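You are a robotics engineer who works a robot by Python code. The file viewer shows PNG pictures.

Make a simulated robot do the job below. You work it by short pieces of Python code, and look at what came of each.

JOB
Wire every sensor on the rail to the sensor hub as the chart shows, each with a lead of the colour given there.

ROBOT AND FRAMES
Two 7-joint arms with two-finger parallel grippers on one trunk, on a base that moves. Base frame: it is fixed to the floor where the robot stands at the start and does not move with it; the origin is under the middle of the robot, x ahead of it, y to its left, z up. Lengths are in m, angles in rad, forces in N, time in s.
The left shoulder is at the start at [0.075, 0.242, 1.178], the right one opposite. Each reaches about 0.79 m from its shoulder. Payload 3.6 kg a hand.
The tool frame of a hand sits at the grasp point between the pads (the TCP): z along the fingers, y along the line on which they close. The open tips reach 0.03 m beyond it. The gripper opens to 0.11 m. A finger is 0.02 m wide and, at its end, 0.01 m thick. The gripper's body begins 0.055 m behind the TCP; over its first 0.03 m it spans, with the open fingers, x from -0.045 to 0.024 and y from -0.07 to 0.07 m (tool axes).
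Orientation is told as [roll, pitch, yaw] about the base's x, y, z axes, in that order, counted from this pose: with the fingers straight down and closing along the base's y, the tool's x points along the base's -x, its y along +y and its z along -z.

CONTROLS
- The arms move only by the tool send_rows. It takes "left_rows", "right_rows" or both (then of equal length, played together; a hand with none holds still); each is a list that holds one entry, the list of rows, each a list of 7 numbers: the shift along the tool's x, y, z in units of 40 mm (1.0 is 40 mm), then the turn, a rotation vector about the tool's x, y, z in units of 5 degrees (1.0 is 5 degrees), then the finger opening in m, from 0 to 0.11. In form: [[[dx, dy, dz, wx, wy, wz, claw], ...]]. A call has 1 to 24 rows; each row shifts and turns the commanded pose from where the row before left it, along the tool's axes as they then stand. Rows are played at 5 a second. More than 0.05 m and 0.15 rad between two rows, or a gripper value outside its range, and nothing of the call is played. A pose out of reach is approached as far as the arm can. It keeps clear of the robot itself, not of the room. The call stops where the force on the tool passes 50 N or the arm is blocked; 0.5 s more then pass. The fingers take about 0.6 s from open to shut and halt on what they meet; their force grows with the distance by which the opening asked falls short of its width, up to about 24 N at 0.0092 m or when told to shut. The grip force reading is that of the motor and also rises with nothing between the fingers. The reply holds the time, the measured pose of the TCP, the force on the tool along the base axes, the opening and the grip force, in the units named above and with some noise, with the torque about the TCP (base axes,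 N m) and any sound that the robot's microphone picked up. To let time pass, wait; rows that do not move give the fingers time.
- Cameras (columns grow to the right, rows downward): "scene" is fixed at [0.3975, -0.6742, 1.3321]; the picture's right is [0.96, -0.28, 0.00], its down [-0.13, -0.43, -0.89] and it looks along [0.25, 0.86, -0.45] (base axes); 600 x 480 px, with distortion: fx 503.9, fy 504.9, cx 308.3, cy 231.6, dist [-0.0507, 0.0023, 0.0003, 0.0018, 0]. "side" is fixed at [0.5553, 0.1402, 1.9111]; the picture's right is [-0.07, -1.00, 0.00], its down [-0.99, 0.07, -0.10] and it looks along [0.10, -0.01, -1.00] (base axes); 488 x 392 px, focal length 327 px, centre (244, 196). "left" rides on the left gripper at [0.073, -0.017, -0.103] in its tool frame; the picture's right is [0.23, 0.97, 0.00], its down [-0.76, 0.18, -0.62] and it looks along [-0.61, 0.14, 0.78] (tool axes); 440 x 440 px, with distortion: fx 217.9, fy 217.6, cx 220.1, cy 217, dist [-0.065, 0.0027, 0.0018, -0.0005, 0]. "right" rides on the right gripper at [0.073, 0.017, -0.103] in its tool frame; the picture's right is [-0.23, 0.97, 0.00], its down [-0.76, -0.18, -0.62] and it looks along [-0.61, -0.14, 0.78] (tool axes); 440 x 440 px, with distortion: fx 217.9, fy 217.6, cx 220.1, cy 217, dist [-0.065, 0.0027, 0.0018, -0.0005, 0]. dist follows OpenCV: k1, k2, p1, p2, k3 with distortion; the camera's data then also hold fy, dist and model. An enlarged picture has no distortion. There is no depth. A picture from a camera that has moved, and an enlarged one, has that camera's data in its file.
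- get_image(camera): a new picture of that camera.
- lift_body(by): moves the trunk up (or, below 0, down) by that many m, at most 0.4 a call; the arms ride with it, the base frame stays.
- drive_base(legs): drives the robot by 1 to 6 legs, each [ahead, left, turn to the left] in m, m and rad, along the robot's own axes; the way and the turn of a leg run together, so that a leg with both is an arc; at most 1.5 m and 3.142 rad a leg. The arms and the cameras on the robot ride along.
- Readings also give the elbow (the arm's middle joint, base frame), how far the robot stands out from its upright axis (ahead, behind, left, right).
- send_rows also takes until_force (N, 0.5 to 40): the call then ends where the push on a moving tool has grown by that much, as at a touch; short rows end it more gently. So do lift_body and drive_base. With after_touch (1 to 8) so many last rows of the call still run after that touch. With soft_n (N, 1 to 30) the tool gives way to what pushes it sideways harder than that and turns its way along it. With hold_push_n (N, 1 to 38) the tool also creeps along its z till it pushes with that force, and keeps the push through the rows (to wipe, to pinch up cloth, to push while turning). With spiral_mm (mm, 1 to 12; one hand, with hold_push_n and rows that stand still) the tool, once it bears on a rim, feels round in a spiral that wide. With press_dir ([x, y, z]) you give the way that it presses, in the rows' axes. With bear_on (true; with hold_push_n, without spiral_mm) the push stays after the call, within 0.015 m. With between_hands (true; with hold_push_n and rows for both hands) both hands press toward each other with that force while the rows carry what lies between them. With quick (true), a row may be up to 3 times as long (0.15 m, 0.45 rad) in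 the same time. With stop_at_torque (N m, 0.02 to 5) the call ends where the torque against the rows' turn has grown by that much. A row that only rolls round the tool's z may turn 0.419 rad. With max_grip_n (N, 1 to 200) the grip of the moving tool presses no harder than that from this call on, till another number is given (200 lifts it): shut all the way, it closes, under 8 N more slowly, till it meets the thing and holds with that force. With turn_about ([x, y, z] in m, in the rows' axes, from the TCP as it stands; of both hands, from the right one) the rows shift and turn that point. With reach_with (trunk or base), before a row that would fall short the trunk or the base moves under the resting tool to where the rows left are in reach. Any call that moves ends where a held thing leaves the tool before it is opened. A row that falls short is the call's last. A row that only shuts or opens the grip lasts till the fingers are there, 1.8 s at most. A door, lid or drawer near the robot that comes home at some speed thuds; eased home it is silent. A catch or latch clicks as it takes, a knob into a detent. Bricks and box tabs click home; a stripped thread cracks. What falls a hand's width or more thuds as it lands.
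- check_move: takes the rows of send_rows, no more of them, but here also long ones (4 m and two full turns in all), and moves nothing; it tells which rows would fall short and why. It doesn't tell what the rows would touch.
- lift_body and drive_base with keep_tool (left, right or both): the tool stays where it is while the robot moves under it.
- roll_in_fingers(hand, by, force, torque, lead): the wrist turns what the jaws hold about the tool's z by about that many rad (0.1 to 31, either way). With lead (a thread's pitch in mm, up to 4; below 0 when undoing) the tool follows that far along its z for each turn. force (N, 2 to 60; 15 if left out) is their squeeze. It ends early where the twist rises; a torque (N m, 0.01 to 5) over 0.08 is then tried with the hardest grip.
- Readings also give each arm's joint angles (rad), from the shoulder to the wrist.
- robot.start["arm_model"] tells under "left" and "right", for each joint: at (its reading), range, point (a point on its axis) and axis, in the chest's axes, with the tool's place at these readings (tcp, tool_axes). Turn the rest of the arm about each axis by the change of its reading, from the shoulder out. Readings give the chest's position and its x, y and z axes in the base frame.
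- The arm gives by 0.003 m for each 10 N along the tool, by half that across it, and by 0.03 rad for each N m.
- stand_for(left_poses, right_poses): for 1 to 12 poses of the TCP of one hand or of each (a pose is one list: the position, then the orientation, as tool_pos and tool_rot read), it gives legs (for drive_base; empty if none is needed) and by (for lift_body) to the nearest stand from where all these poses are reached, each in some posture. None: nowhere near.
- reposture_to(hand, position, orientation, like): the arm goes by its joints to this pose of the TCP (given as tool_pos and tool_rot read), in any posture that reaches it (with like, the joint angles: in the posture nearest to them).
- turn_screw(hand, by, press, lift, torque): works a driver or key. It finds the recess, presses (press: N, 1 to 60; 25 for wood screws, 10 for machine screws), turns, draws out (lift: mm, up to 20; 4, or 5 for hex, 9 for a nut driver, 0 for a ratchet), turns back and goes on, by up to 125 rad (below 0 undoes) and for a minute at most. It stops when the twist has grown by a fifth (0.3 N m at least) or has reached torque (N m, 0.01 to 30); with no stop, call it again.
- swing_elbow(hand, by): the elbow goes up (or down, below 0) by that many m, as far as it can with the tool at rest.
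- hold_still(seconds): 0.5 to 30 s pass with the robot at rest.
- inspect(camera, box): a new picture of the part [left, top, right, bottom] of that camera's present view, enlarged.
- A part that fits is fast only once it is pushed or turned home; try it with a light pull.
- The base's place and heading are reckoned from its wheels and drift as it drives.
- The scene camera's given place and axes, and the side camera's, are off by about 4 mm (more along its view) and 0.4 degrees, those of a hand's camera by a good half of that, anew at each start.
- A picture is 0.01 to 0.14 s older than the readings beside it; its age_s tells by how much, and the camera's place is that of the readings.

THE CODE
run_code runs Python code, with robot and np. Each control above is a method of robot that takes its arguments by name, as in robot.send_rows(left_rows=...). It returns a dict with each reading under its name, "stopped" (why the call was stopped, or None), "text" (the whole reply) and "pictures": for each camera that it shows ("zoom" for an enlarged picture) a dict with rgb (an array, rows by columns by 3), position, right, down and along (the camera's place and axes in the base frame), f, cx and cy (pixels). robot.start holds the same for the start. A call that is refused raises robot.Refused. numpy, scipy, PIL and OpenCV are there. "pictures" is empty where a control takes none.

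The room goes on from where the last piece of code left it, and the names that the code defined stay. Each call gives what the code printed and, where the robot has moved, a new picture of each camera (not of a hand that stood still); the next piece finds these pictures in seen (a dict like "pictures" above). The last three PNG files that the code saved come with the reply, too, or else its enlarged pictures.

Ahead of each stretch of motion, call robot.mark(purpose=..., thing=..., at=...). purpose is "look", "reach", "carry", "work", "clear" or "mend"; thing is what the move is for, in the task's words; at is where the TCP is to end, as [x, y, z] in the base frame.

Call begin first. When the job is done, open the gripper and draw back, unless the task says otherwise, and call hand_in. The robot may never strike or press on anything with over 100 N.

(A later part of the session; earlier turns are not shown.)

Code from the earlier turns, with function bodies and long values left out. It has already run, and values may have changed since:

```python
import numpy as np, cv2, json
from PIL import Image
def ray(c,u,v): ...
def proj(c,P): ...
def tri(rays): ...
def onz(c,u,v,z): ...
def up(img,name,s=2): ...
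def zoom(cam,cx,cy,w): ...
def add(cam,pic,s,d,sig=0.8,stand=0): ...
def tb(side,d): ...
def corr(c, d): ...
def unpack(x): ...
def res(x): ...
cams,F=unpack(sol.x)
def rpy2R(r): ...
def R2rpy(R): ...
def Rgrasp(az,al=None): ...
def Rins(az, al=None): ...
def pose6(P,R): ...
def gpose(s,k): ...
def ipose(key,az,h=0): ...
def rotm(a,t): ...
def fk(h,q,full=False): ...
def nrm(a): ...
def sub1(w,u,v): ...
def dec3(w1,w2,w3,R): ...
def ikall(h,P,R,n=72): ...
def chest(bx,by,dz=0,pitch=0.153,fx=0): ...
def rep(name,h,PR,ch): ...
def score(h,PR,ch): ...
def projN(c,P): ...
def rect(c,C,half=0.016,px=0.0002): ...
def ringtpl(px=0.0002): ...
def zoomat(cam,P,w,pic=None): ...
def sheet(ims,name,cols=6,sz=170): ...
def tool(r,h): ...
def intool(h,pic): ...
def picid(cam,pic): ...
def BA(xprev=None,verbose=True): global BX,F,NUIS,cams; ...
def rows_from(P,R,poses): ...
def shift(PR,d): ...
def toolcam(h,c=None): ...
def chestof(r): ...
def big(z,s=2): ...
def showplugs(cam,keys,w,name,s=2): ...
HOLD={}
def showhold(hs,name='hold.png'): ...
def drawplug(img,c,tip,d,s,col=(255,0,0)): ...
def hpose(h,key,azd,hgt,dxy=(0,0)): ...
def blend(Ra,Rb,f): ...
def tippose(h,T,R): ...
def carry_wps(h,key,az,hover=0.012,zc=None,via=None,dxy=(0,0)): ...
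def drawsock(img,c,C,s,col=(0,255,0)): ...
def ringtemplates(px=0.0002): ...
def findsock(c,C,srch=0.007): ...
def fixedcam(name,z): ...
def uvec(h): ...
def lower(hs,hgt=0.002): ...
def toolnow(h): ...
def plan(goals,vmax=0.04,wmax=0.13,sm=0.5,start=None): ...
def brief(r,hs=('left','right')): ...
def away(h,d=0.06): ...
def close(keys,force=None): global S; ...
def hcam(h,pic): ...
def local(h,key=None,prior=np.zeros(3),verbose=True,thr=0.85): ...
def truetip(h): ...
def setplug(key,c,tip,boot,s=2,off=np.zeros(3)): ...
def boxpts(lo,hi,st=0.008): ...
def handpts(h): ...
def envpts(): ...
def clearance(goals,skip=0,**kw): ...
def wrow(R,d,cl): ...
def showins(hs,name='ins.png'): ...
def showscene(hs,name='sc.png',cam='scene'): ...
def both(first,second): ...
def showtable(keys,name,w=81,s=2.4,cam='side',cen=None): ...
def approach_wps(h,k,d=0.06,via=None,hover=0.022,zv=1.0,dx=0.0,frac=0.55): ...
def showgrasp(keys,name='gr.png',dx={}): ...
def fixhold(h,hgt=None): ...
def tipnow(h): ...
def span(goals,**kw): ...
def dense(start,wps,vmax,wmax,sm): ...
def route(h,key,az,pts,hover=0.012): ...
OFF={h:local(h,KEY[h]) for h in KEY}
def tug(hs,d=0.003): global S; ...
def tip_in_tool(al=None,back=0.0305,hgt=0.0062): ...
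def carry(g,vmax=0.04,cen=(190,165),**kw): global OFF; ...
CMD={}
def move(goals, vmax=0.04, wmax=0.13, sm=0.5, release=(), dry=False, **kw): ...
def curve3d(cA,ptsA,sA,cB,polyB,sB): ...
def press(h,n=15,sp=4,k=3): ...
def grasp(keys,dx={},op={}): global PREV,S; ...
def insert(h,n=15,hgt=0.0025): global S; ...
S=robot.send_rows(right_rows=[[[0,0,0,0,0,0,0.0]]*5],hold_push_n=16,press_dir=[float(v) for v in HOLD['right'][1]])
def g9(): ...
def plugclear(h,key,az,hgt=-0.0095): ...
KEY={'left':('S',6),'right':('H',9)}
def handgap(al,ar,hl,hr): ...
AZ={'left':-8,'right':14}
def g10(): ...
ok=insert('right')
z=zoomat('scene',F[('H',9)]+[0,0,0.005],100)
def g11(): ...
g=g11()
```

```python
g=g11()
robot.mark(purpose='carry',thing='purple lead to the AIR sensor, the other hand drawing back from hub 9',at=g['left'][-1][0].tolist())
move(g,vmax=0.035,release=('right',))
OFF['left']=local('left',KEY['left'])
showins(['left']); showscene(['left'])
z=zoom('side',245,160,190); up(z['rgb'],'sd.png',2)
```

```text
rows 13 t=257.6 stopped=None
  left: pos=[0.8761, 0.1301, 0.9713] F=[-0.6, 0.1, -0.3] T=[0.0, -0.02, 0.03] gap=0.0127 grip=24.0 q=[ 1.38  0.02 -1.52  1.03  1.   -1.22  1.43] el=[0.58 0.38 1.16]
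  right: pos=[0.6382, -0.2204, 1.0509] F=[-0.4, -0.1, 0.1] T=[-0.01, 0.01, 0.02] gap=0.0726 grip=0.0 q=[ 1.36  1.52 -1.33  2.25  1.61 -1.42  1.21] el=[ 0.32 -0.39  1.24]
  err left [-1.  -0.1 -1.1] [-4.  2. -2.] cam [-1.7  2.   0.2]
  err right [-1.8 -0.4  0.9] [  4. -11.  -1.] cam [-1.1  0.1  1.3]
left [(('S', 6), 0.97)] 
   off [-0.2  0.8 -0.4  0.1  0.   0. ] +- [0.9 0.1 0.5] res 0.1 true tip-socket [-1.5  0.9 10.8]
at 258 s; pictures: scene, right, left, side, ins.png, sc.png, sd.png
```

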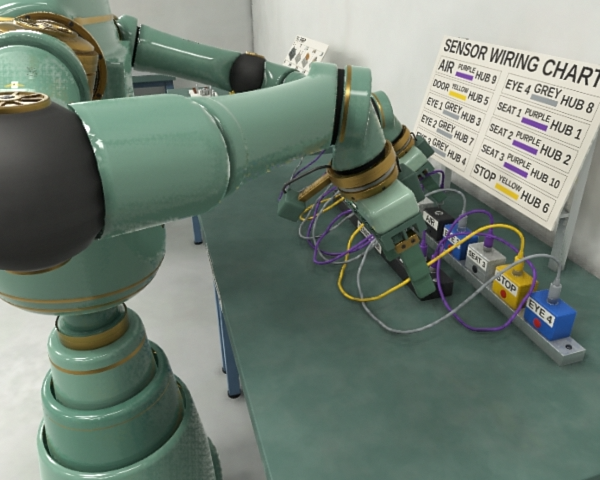

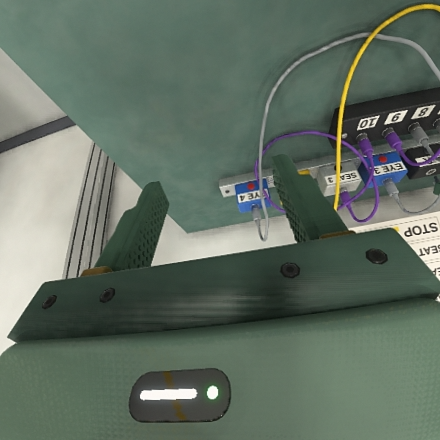

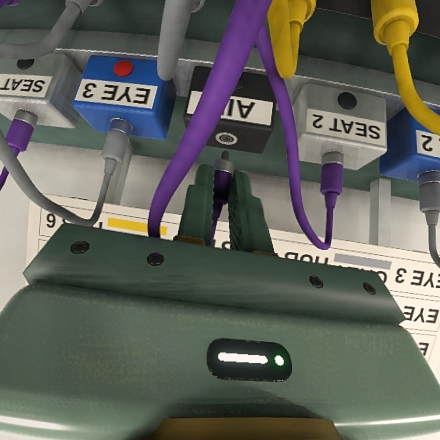

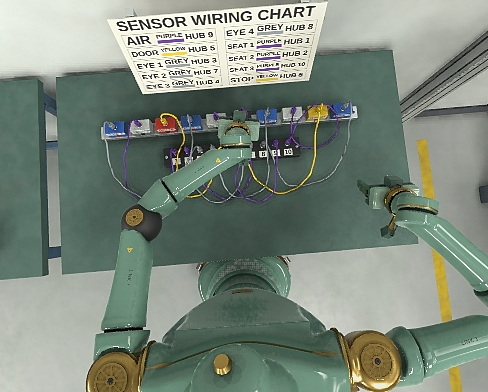

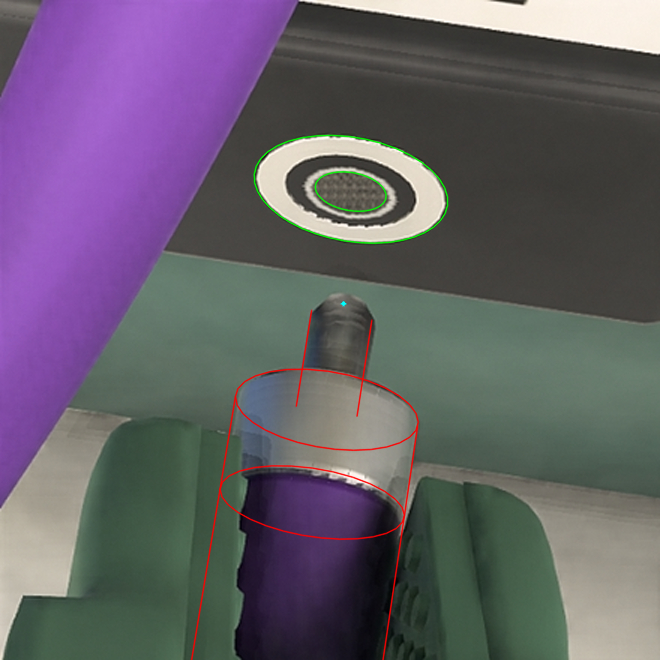

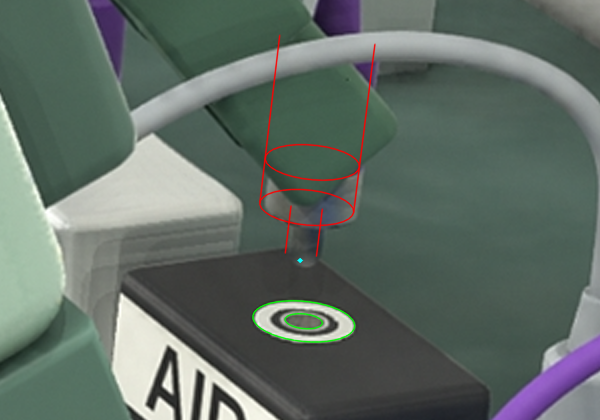

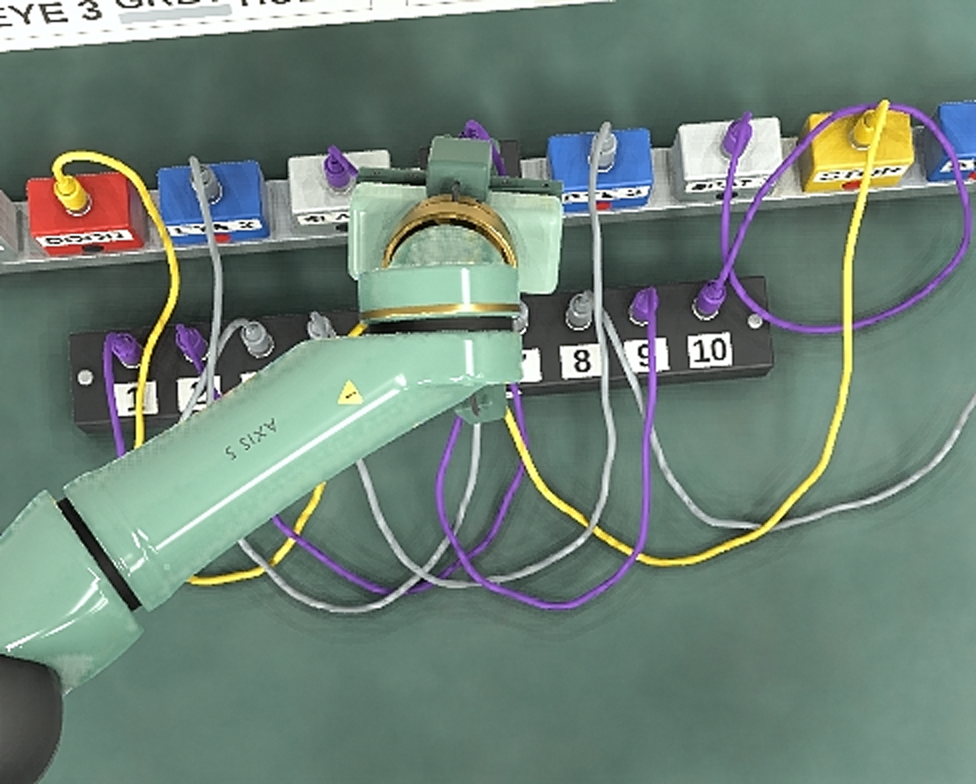

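```python
OFF['left']=local('left',KEY['left'],np.array([0.0006,0.0007,-0.0008]))
ok=insert('left'); print(ok)
if ok: tug(['left'])
z=zoom('left',224,155,74); up(z['rgb'],'b.png',1.5)
z=zoomat('scene',F[('S',6)]+[0,0,0.005],100); up(z['rgb'],'a.png',1.5)
```

```text
left [(('S', 6), 0.95)] 
   off [ 0.6  0.8 -0.8  0.   0.   0. ] +- [0.9 0.1 0.5] res 0.0 true tip-socket [-0.7  0.9 10.3]
rows 2 t=258.6 stopped=None
  left: pos=[0.8776, 0.1314, 0.9651] F=[0.9, 0.3, -0.2] T=[-0.02, 0.01, 0.02] gap=0.0127 grip=23.1 q=[ 1.37  0.   -1.53  1.    0.98 -1.2   1.42] el=[0.58 0.38 1.15]
  err left [1.1 2.  1.4] [ 4.  1. -4.] cam [0.7 2.9 0.5]
left [(('S', 6), 0.92)] 
   off [ 0.1  0.1 -1.9 -0.   0.  -0. ] +- [1.  0.1 0.5] res 0.1 true tip-socket [0.4 1.6 2.6]
t=272.5 stopped=stopped in row 3 (left hand): it sank and bears again, or is held from two sides; the commanded pose is now the measured one
  left: pos=[0.8758, 0.1308, 0.952] F=[-1.9, 0.7, 0.2] T=[0.03, 0.09, -0.01] gap=0.0127 grip=24.3 q=[ 1.32  0.03 -1.5   1.01  0.92 -1.12  1.33] el=[0.57 0.38 1.14]
  the left tool went since the first touch: [0.0005, 0.0011, -0.0066]
  heard: snap
   left tip-socket [ -0.4  -0.4 -10.1]
True
t=273.1 stopped=None
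  left: pos=[0.8761, 0.1308, 0.9521] F=[-1.3, 0.4, -7.7] T=[0.08, 0.23, -0.03] gap=0.0127 grip=24.0 q=[ 1.33  0.03 -1.5   1.01  0.93 -1.13  1.33] el=[0.57 0.38 1.14]
  rose left [0.3 0.  0.1]
at 273 s; pictures: scene, left, side, b.png, a.png
```

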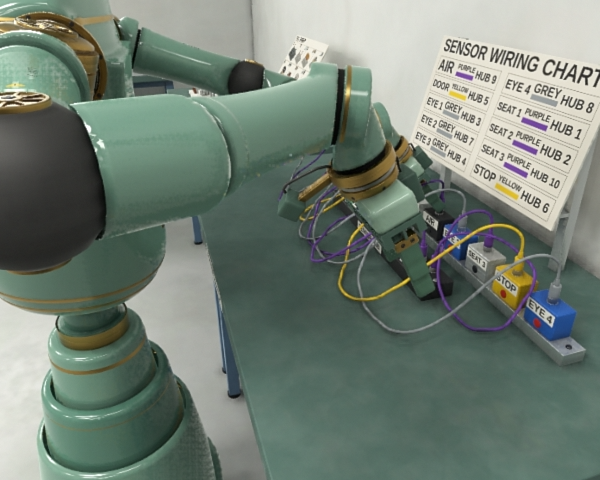

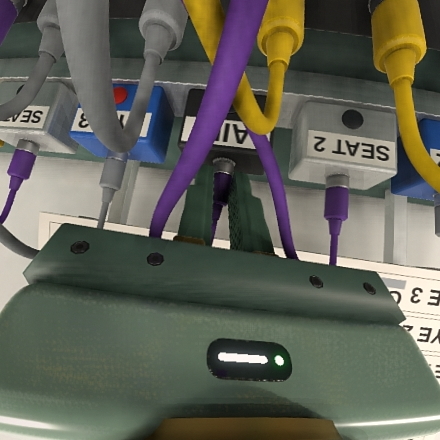

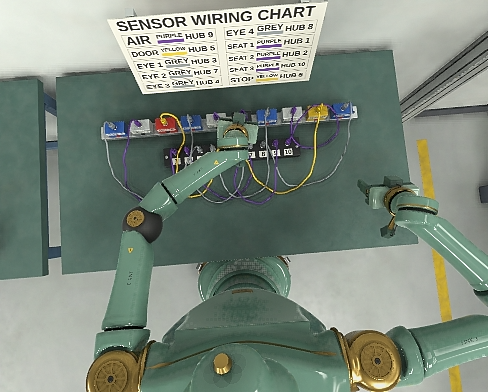

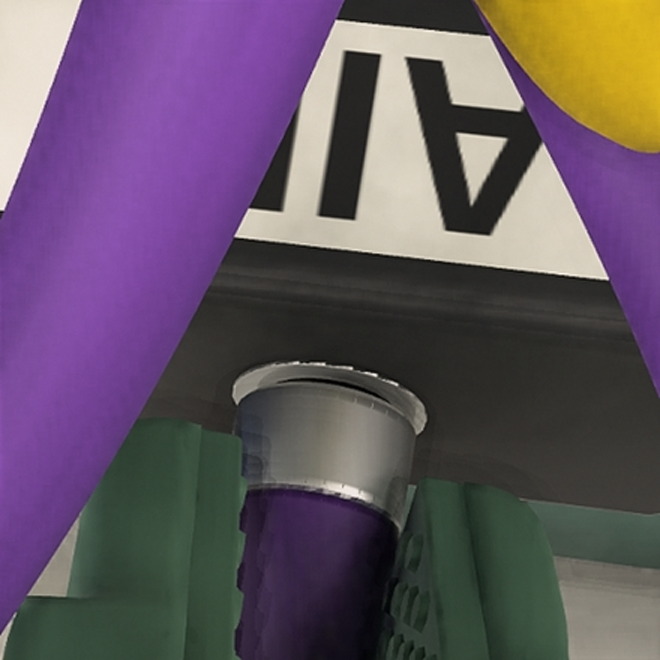

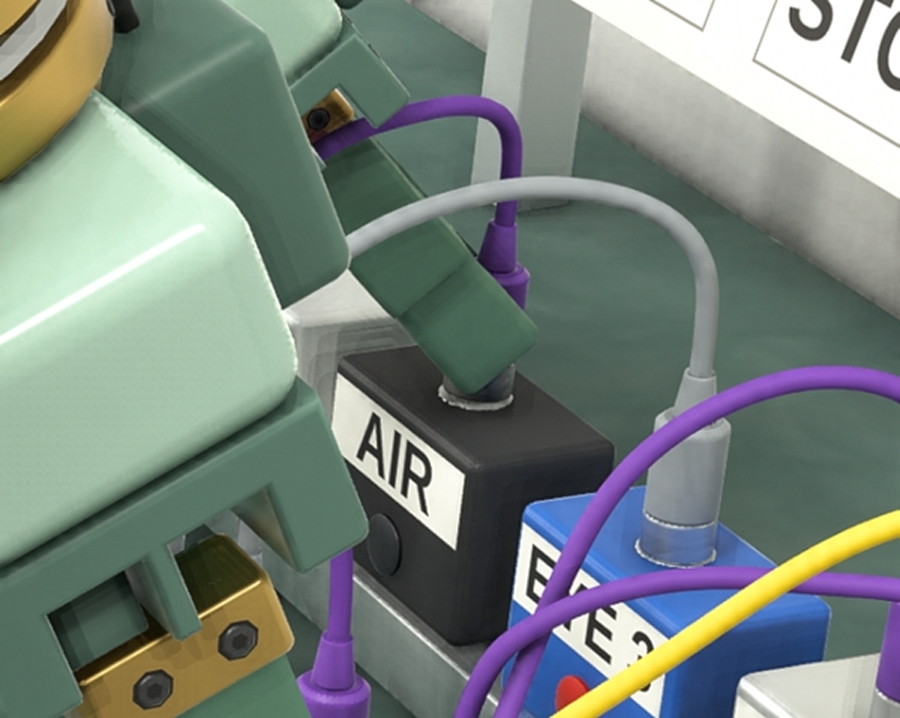

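```python
robot.mark(purpose='work',thing='press the plug fully home in AIR',at=(np.array(S['left_tool_pos'])-[0,0,0.001]).tolist())
CMD.pop('left',None)
S=robot.send_rows(left_rows=[[[0,0,0,0,0,0,0.0]]*6],hold_push_n=16,press_dir=[float(v) for v in HOLD['left'][1]]); brief(S,('left',))
z=zoom('left',224,155,74); up(z['rgb'],'b.png',1.5)
z=zoomat('scene',F[('S',6)]+[0,0,0.005],100); up(z['rgb'],'a.png',1.5)
```

```text
t=274.5 stopped=None
  left: pos=[0.877, 0.1315, 0.9501] F=[-5.3, 4.6, 17.0] T=[0.04, -0.13, 0.08] gap=0.0127 grip=24.1 q=[ 1.32  0.02 -1.5   1.    0.89 -1.11  1.34] el=[0.57 0.38 1.13]
at 275 s; pictures: scene, side, b.png, a.png
```

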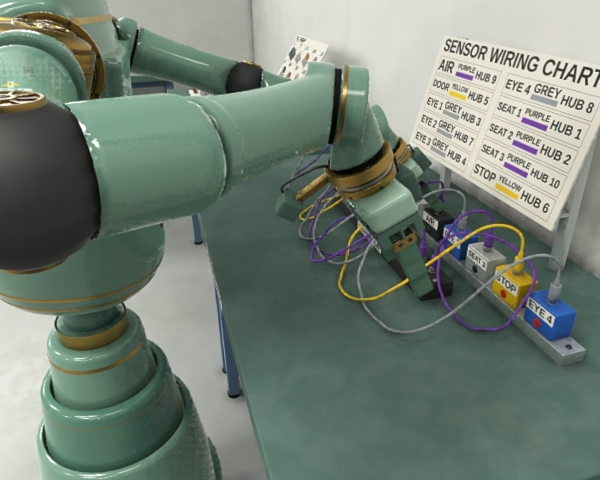

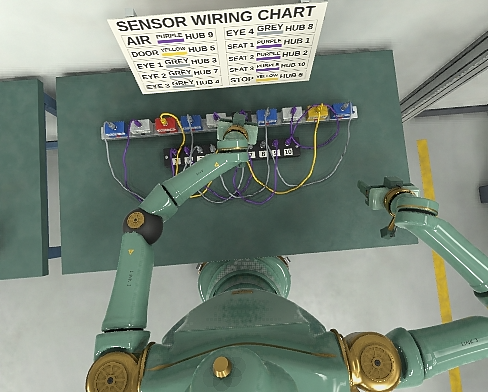

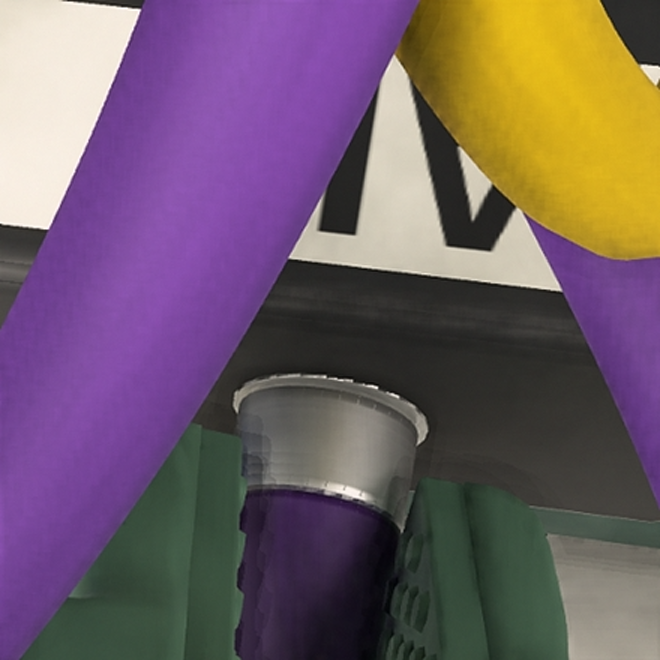

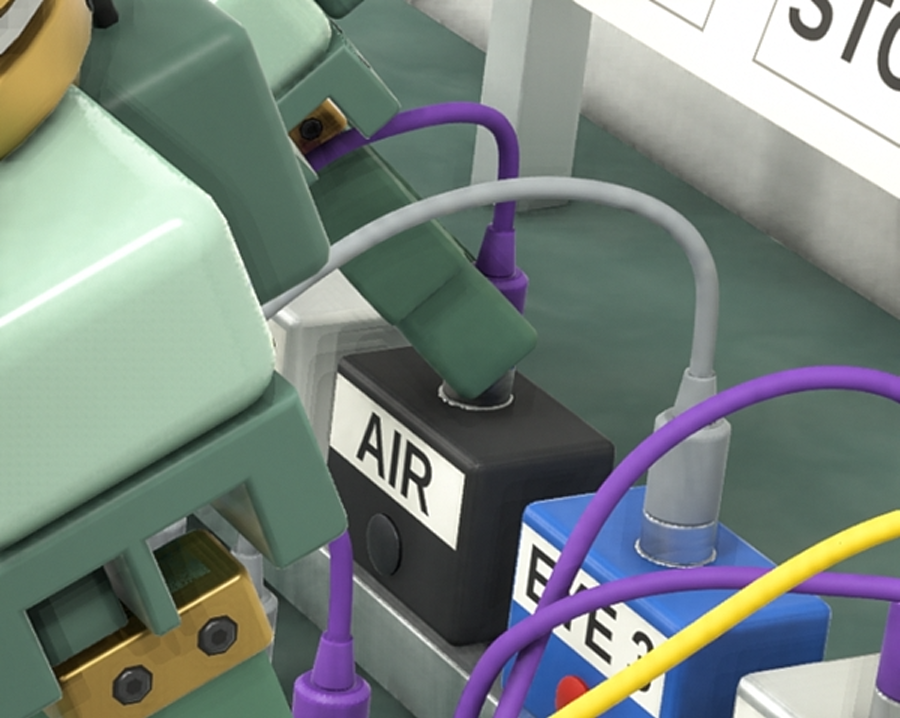

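```python
RELGAP={}
a=away('left',0.09)
g={'left':[(*a,0.022),(np.array([0.745,0.20,1.055]),a[1],0.045),(np.array([0.68,0.28,1.05]),blend(a[1],Rins(np.radians(-5),np.radians(35)),1.0),0.07)]}
robot.mark(purpose='clear',thing='seated plug of AIR',at=g['left'][-1][0].tolist())
move(g,vmax=0.035,release=('left',))
z=zoom('side',228,160,290); up(z['rgb'],'sd.png',3)
```

```text
rows 11 t=277.6 stopped=None
  left: pos=[0.6828, 0.2783, 1.0435] F=[0.2, 0.3, 0.9] T=[0.01, 0.01, -0.03] gap=0.0726 grip=0.0 q=[ 1.41  0.67 -1.44  2.21  1.42 -1.91  2.01] el=[0.53 0.57 1.18]
  err left [ 2.8 -1.7 -6.5] [ 3. 15.  0.] cam [ 2.3 -0.7 -5.1]
at 278 s; pictures: scene, left, side, sd.png
```

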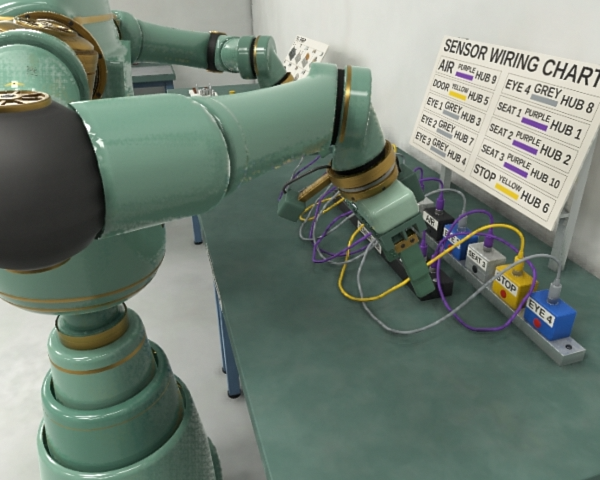

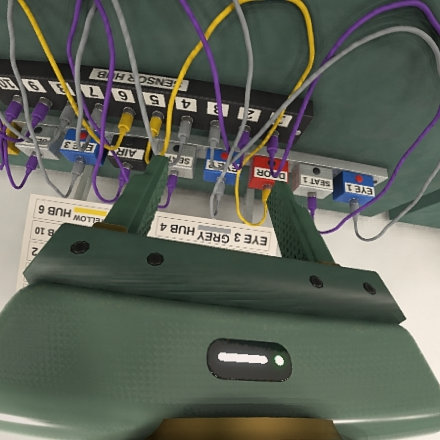

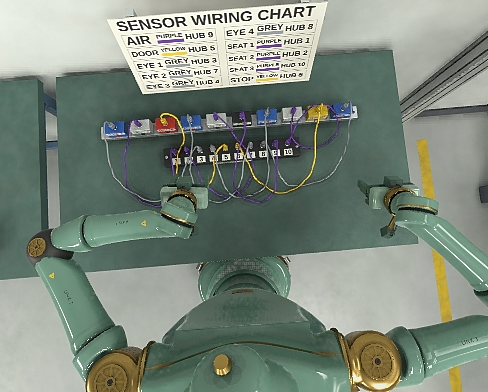

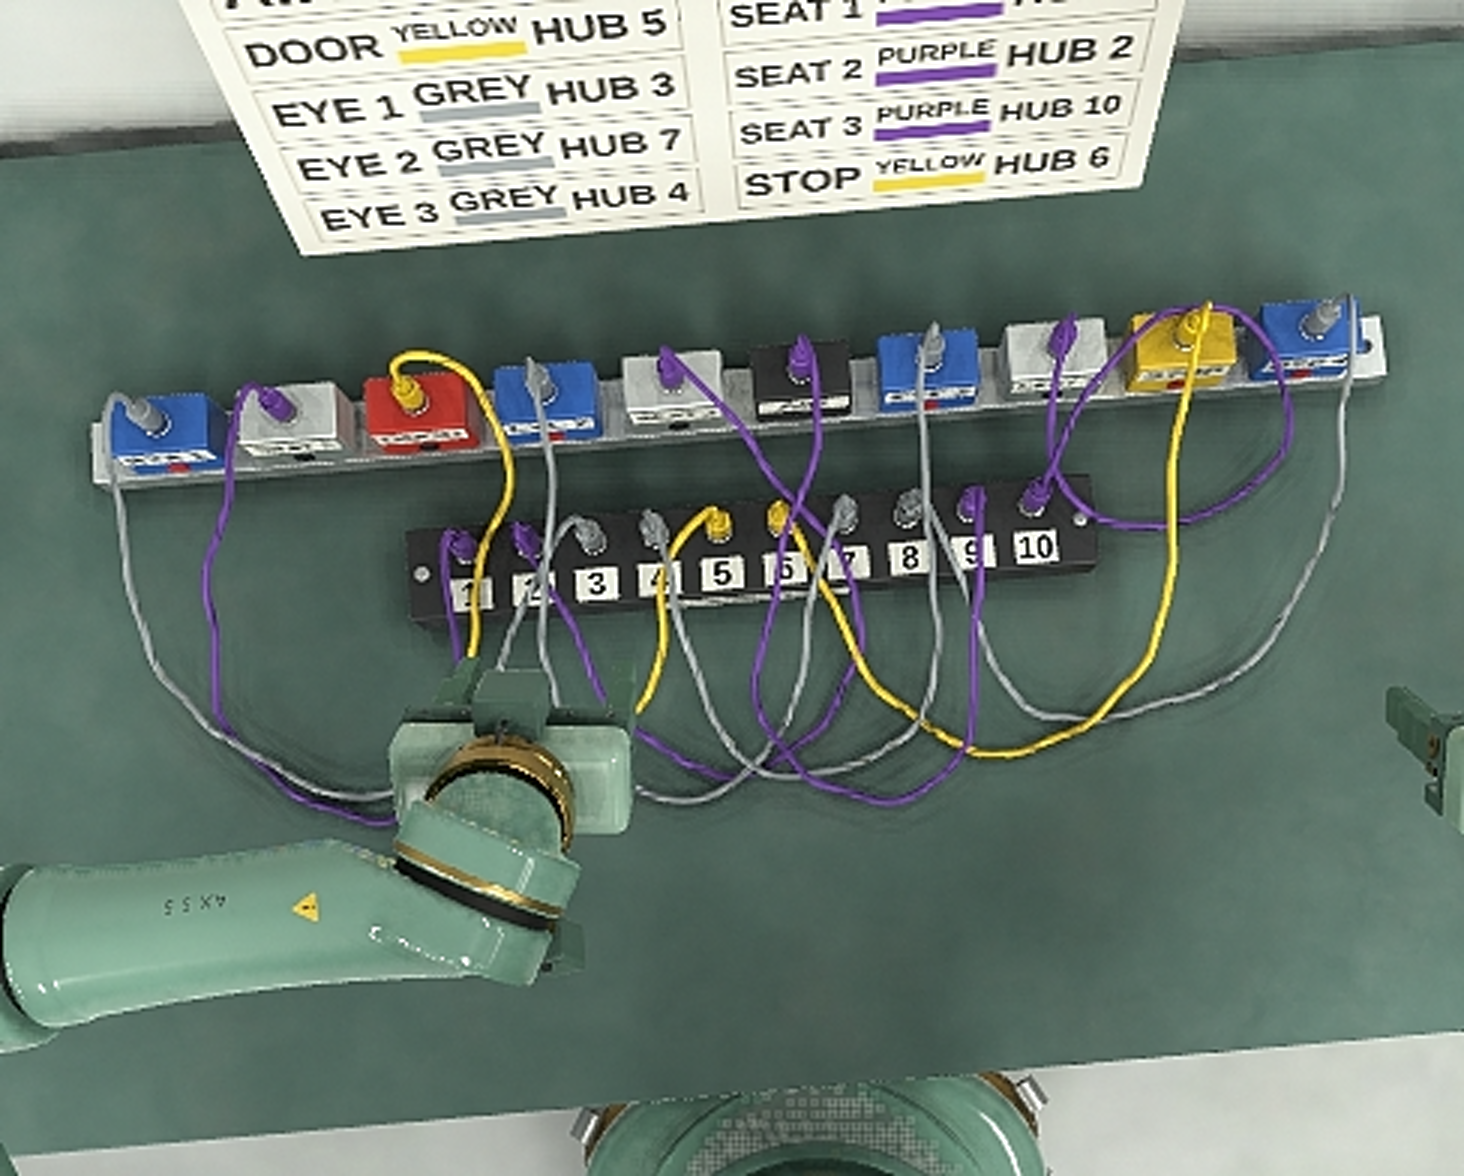

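```python
def crop(cam,k,w,half):
    z=zoomat(cam,F[k]+[0,0,0.008],w); c=hcam(cam,z) if cam in('left','right') else fixedcam(cam,z)
    u,v=projN(c,F[k]+[0,0,0.008]).astype(int); img=cv2.copyMakeBorder(z['rgb'],200,200,200,200,0)[v+200-half:v+200+half,u+200-half:u+200+half]
    if cam in('left','right'): img=img[::-1,::-1]
    img=cv2.resize(np.ascontiguousarray(img),(280,280),interpolation=cv2.INTER_CUBIC); cv2.putText(img,f'{k[0]}{k[1]} {cam}',(4,20),0,0.6,(255,0,0),2); return img
def sheet(items,name):
    ims=[crop(*it) for it in items]; Image.fromarray(np.vstack([np.hstack(ims[:5]),np.hstack(ims[5:])])).save(name)
sheet([('left',('H',i),74,90) for i in range(1,9)]+[('right',('H',i),74,90) for i in (9,10)],'hub.png')
sheet([('left',('S',i),74,75) for i in range(1,6)]+[('scene',('S',i),100,100) for i in range(6,11)],'sens.png')
z=zoom('side',218,60,240); up(z['rgb'],'chart.png',2)
brief(robot.get_image(camera='side') if False else S)
```

```text
t=277.6 stopped=None
  left: pos=[0.6828, 0.2783, 1.0435] F=[0.2, 0.3, 0.9] T=[0.01, 0.01, -0.03] gap=0.0726 grip=0.0 q=[ 1.41  0.67 -1.44  2.21  1.42 -1.91  2.01] el=[0.53 0.57 1.18]
  right: pos=[0.6383, -0.2207, 1.0502] F=[-1.2, 1.2, -0.5] T=[-0.02, 0.01, -0.02] gap=0.0698 grip=0.0 q=[ 1.36  1.52 -1.33  2.25  1.61 -1.42  1.21] el=[ 0.32 -0.39  1.24]
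at 278 s; pictures: hub.png, sens.png, chart.png
```

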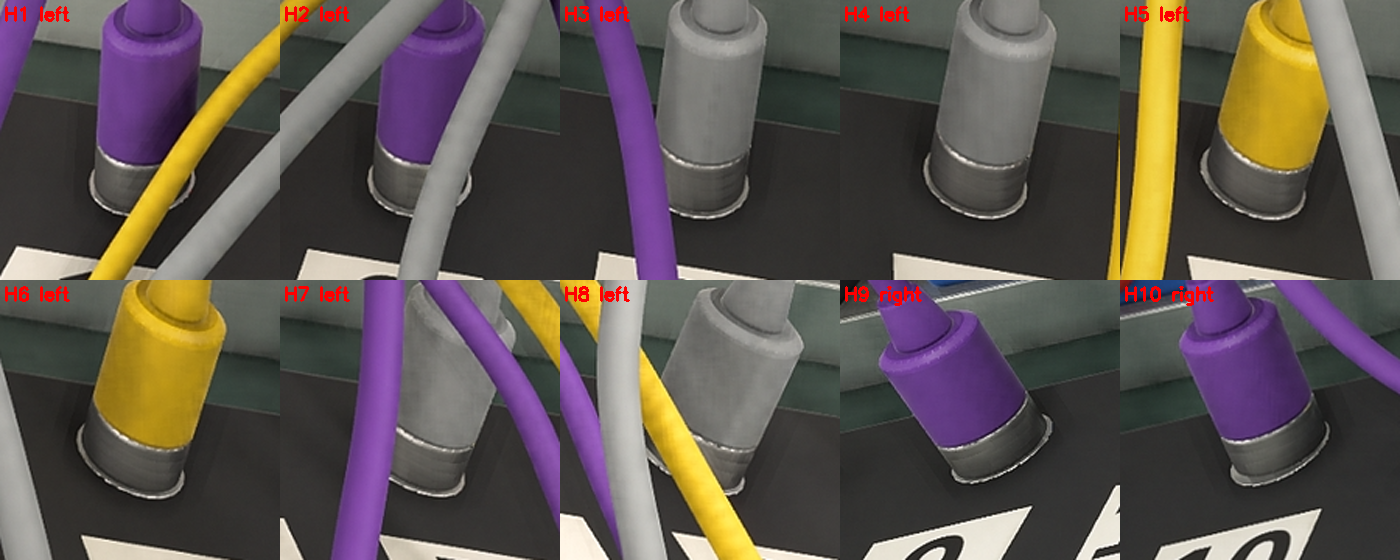

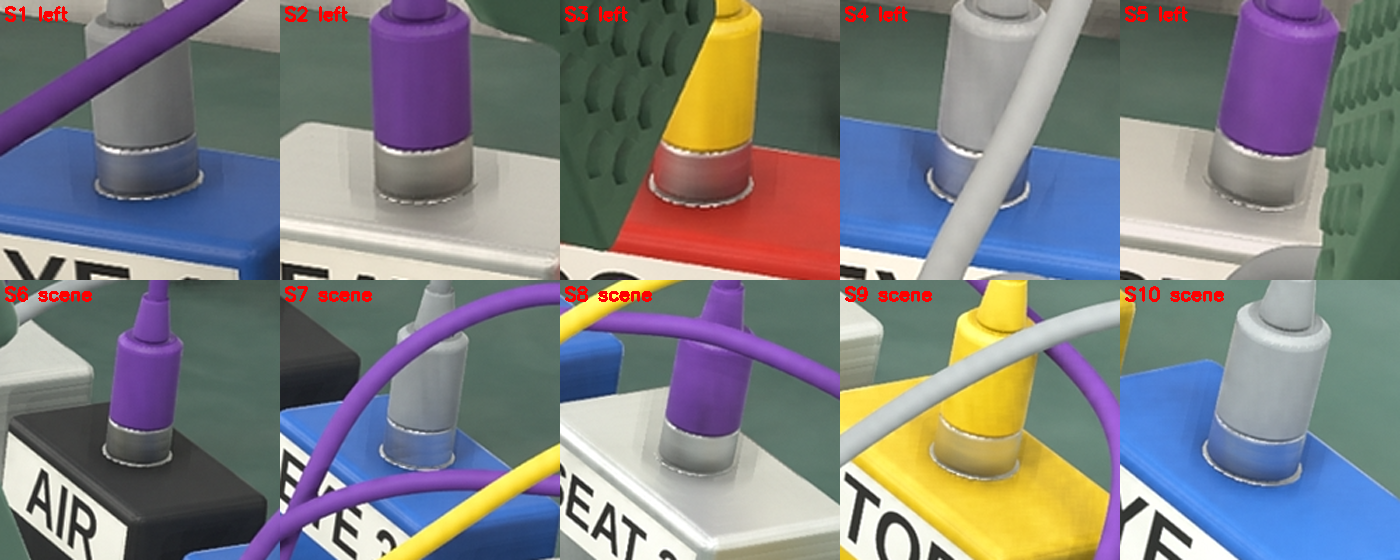

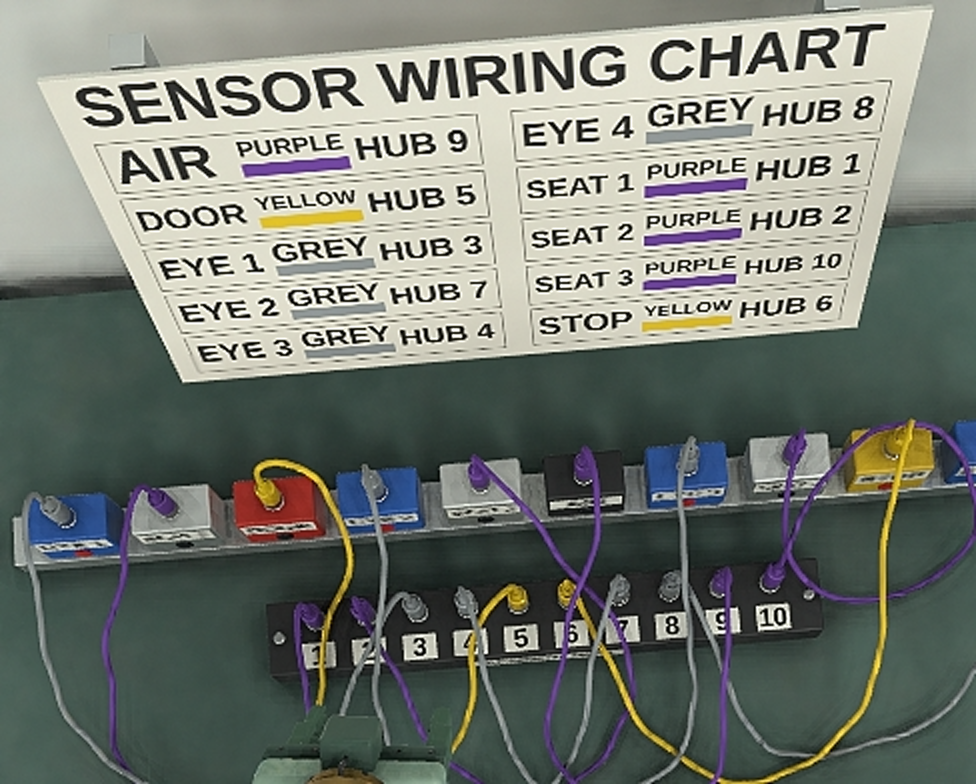

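Request:
hand_in()

```text
Handed in.
```

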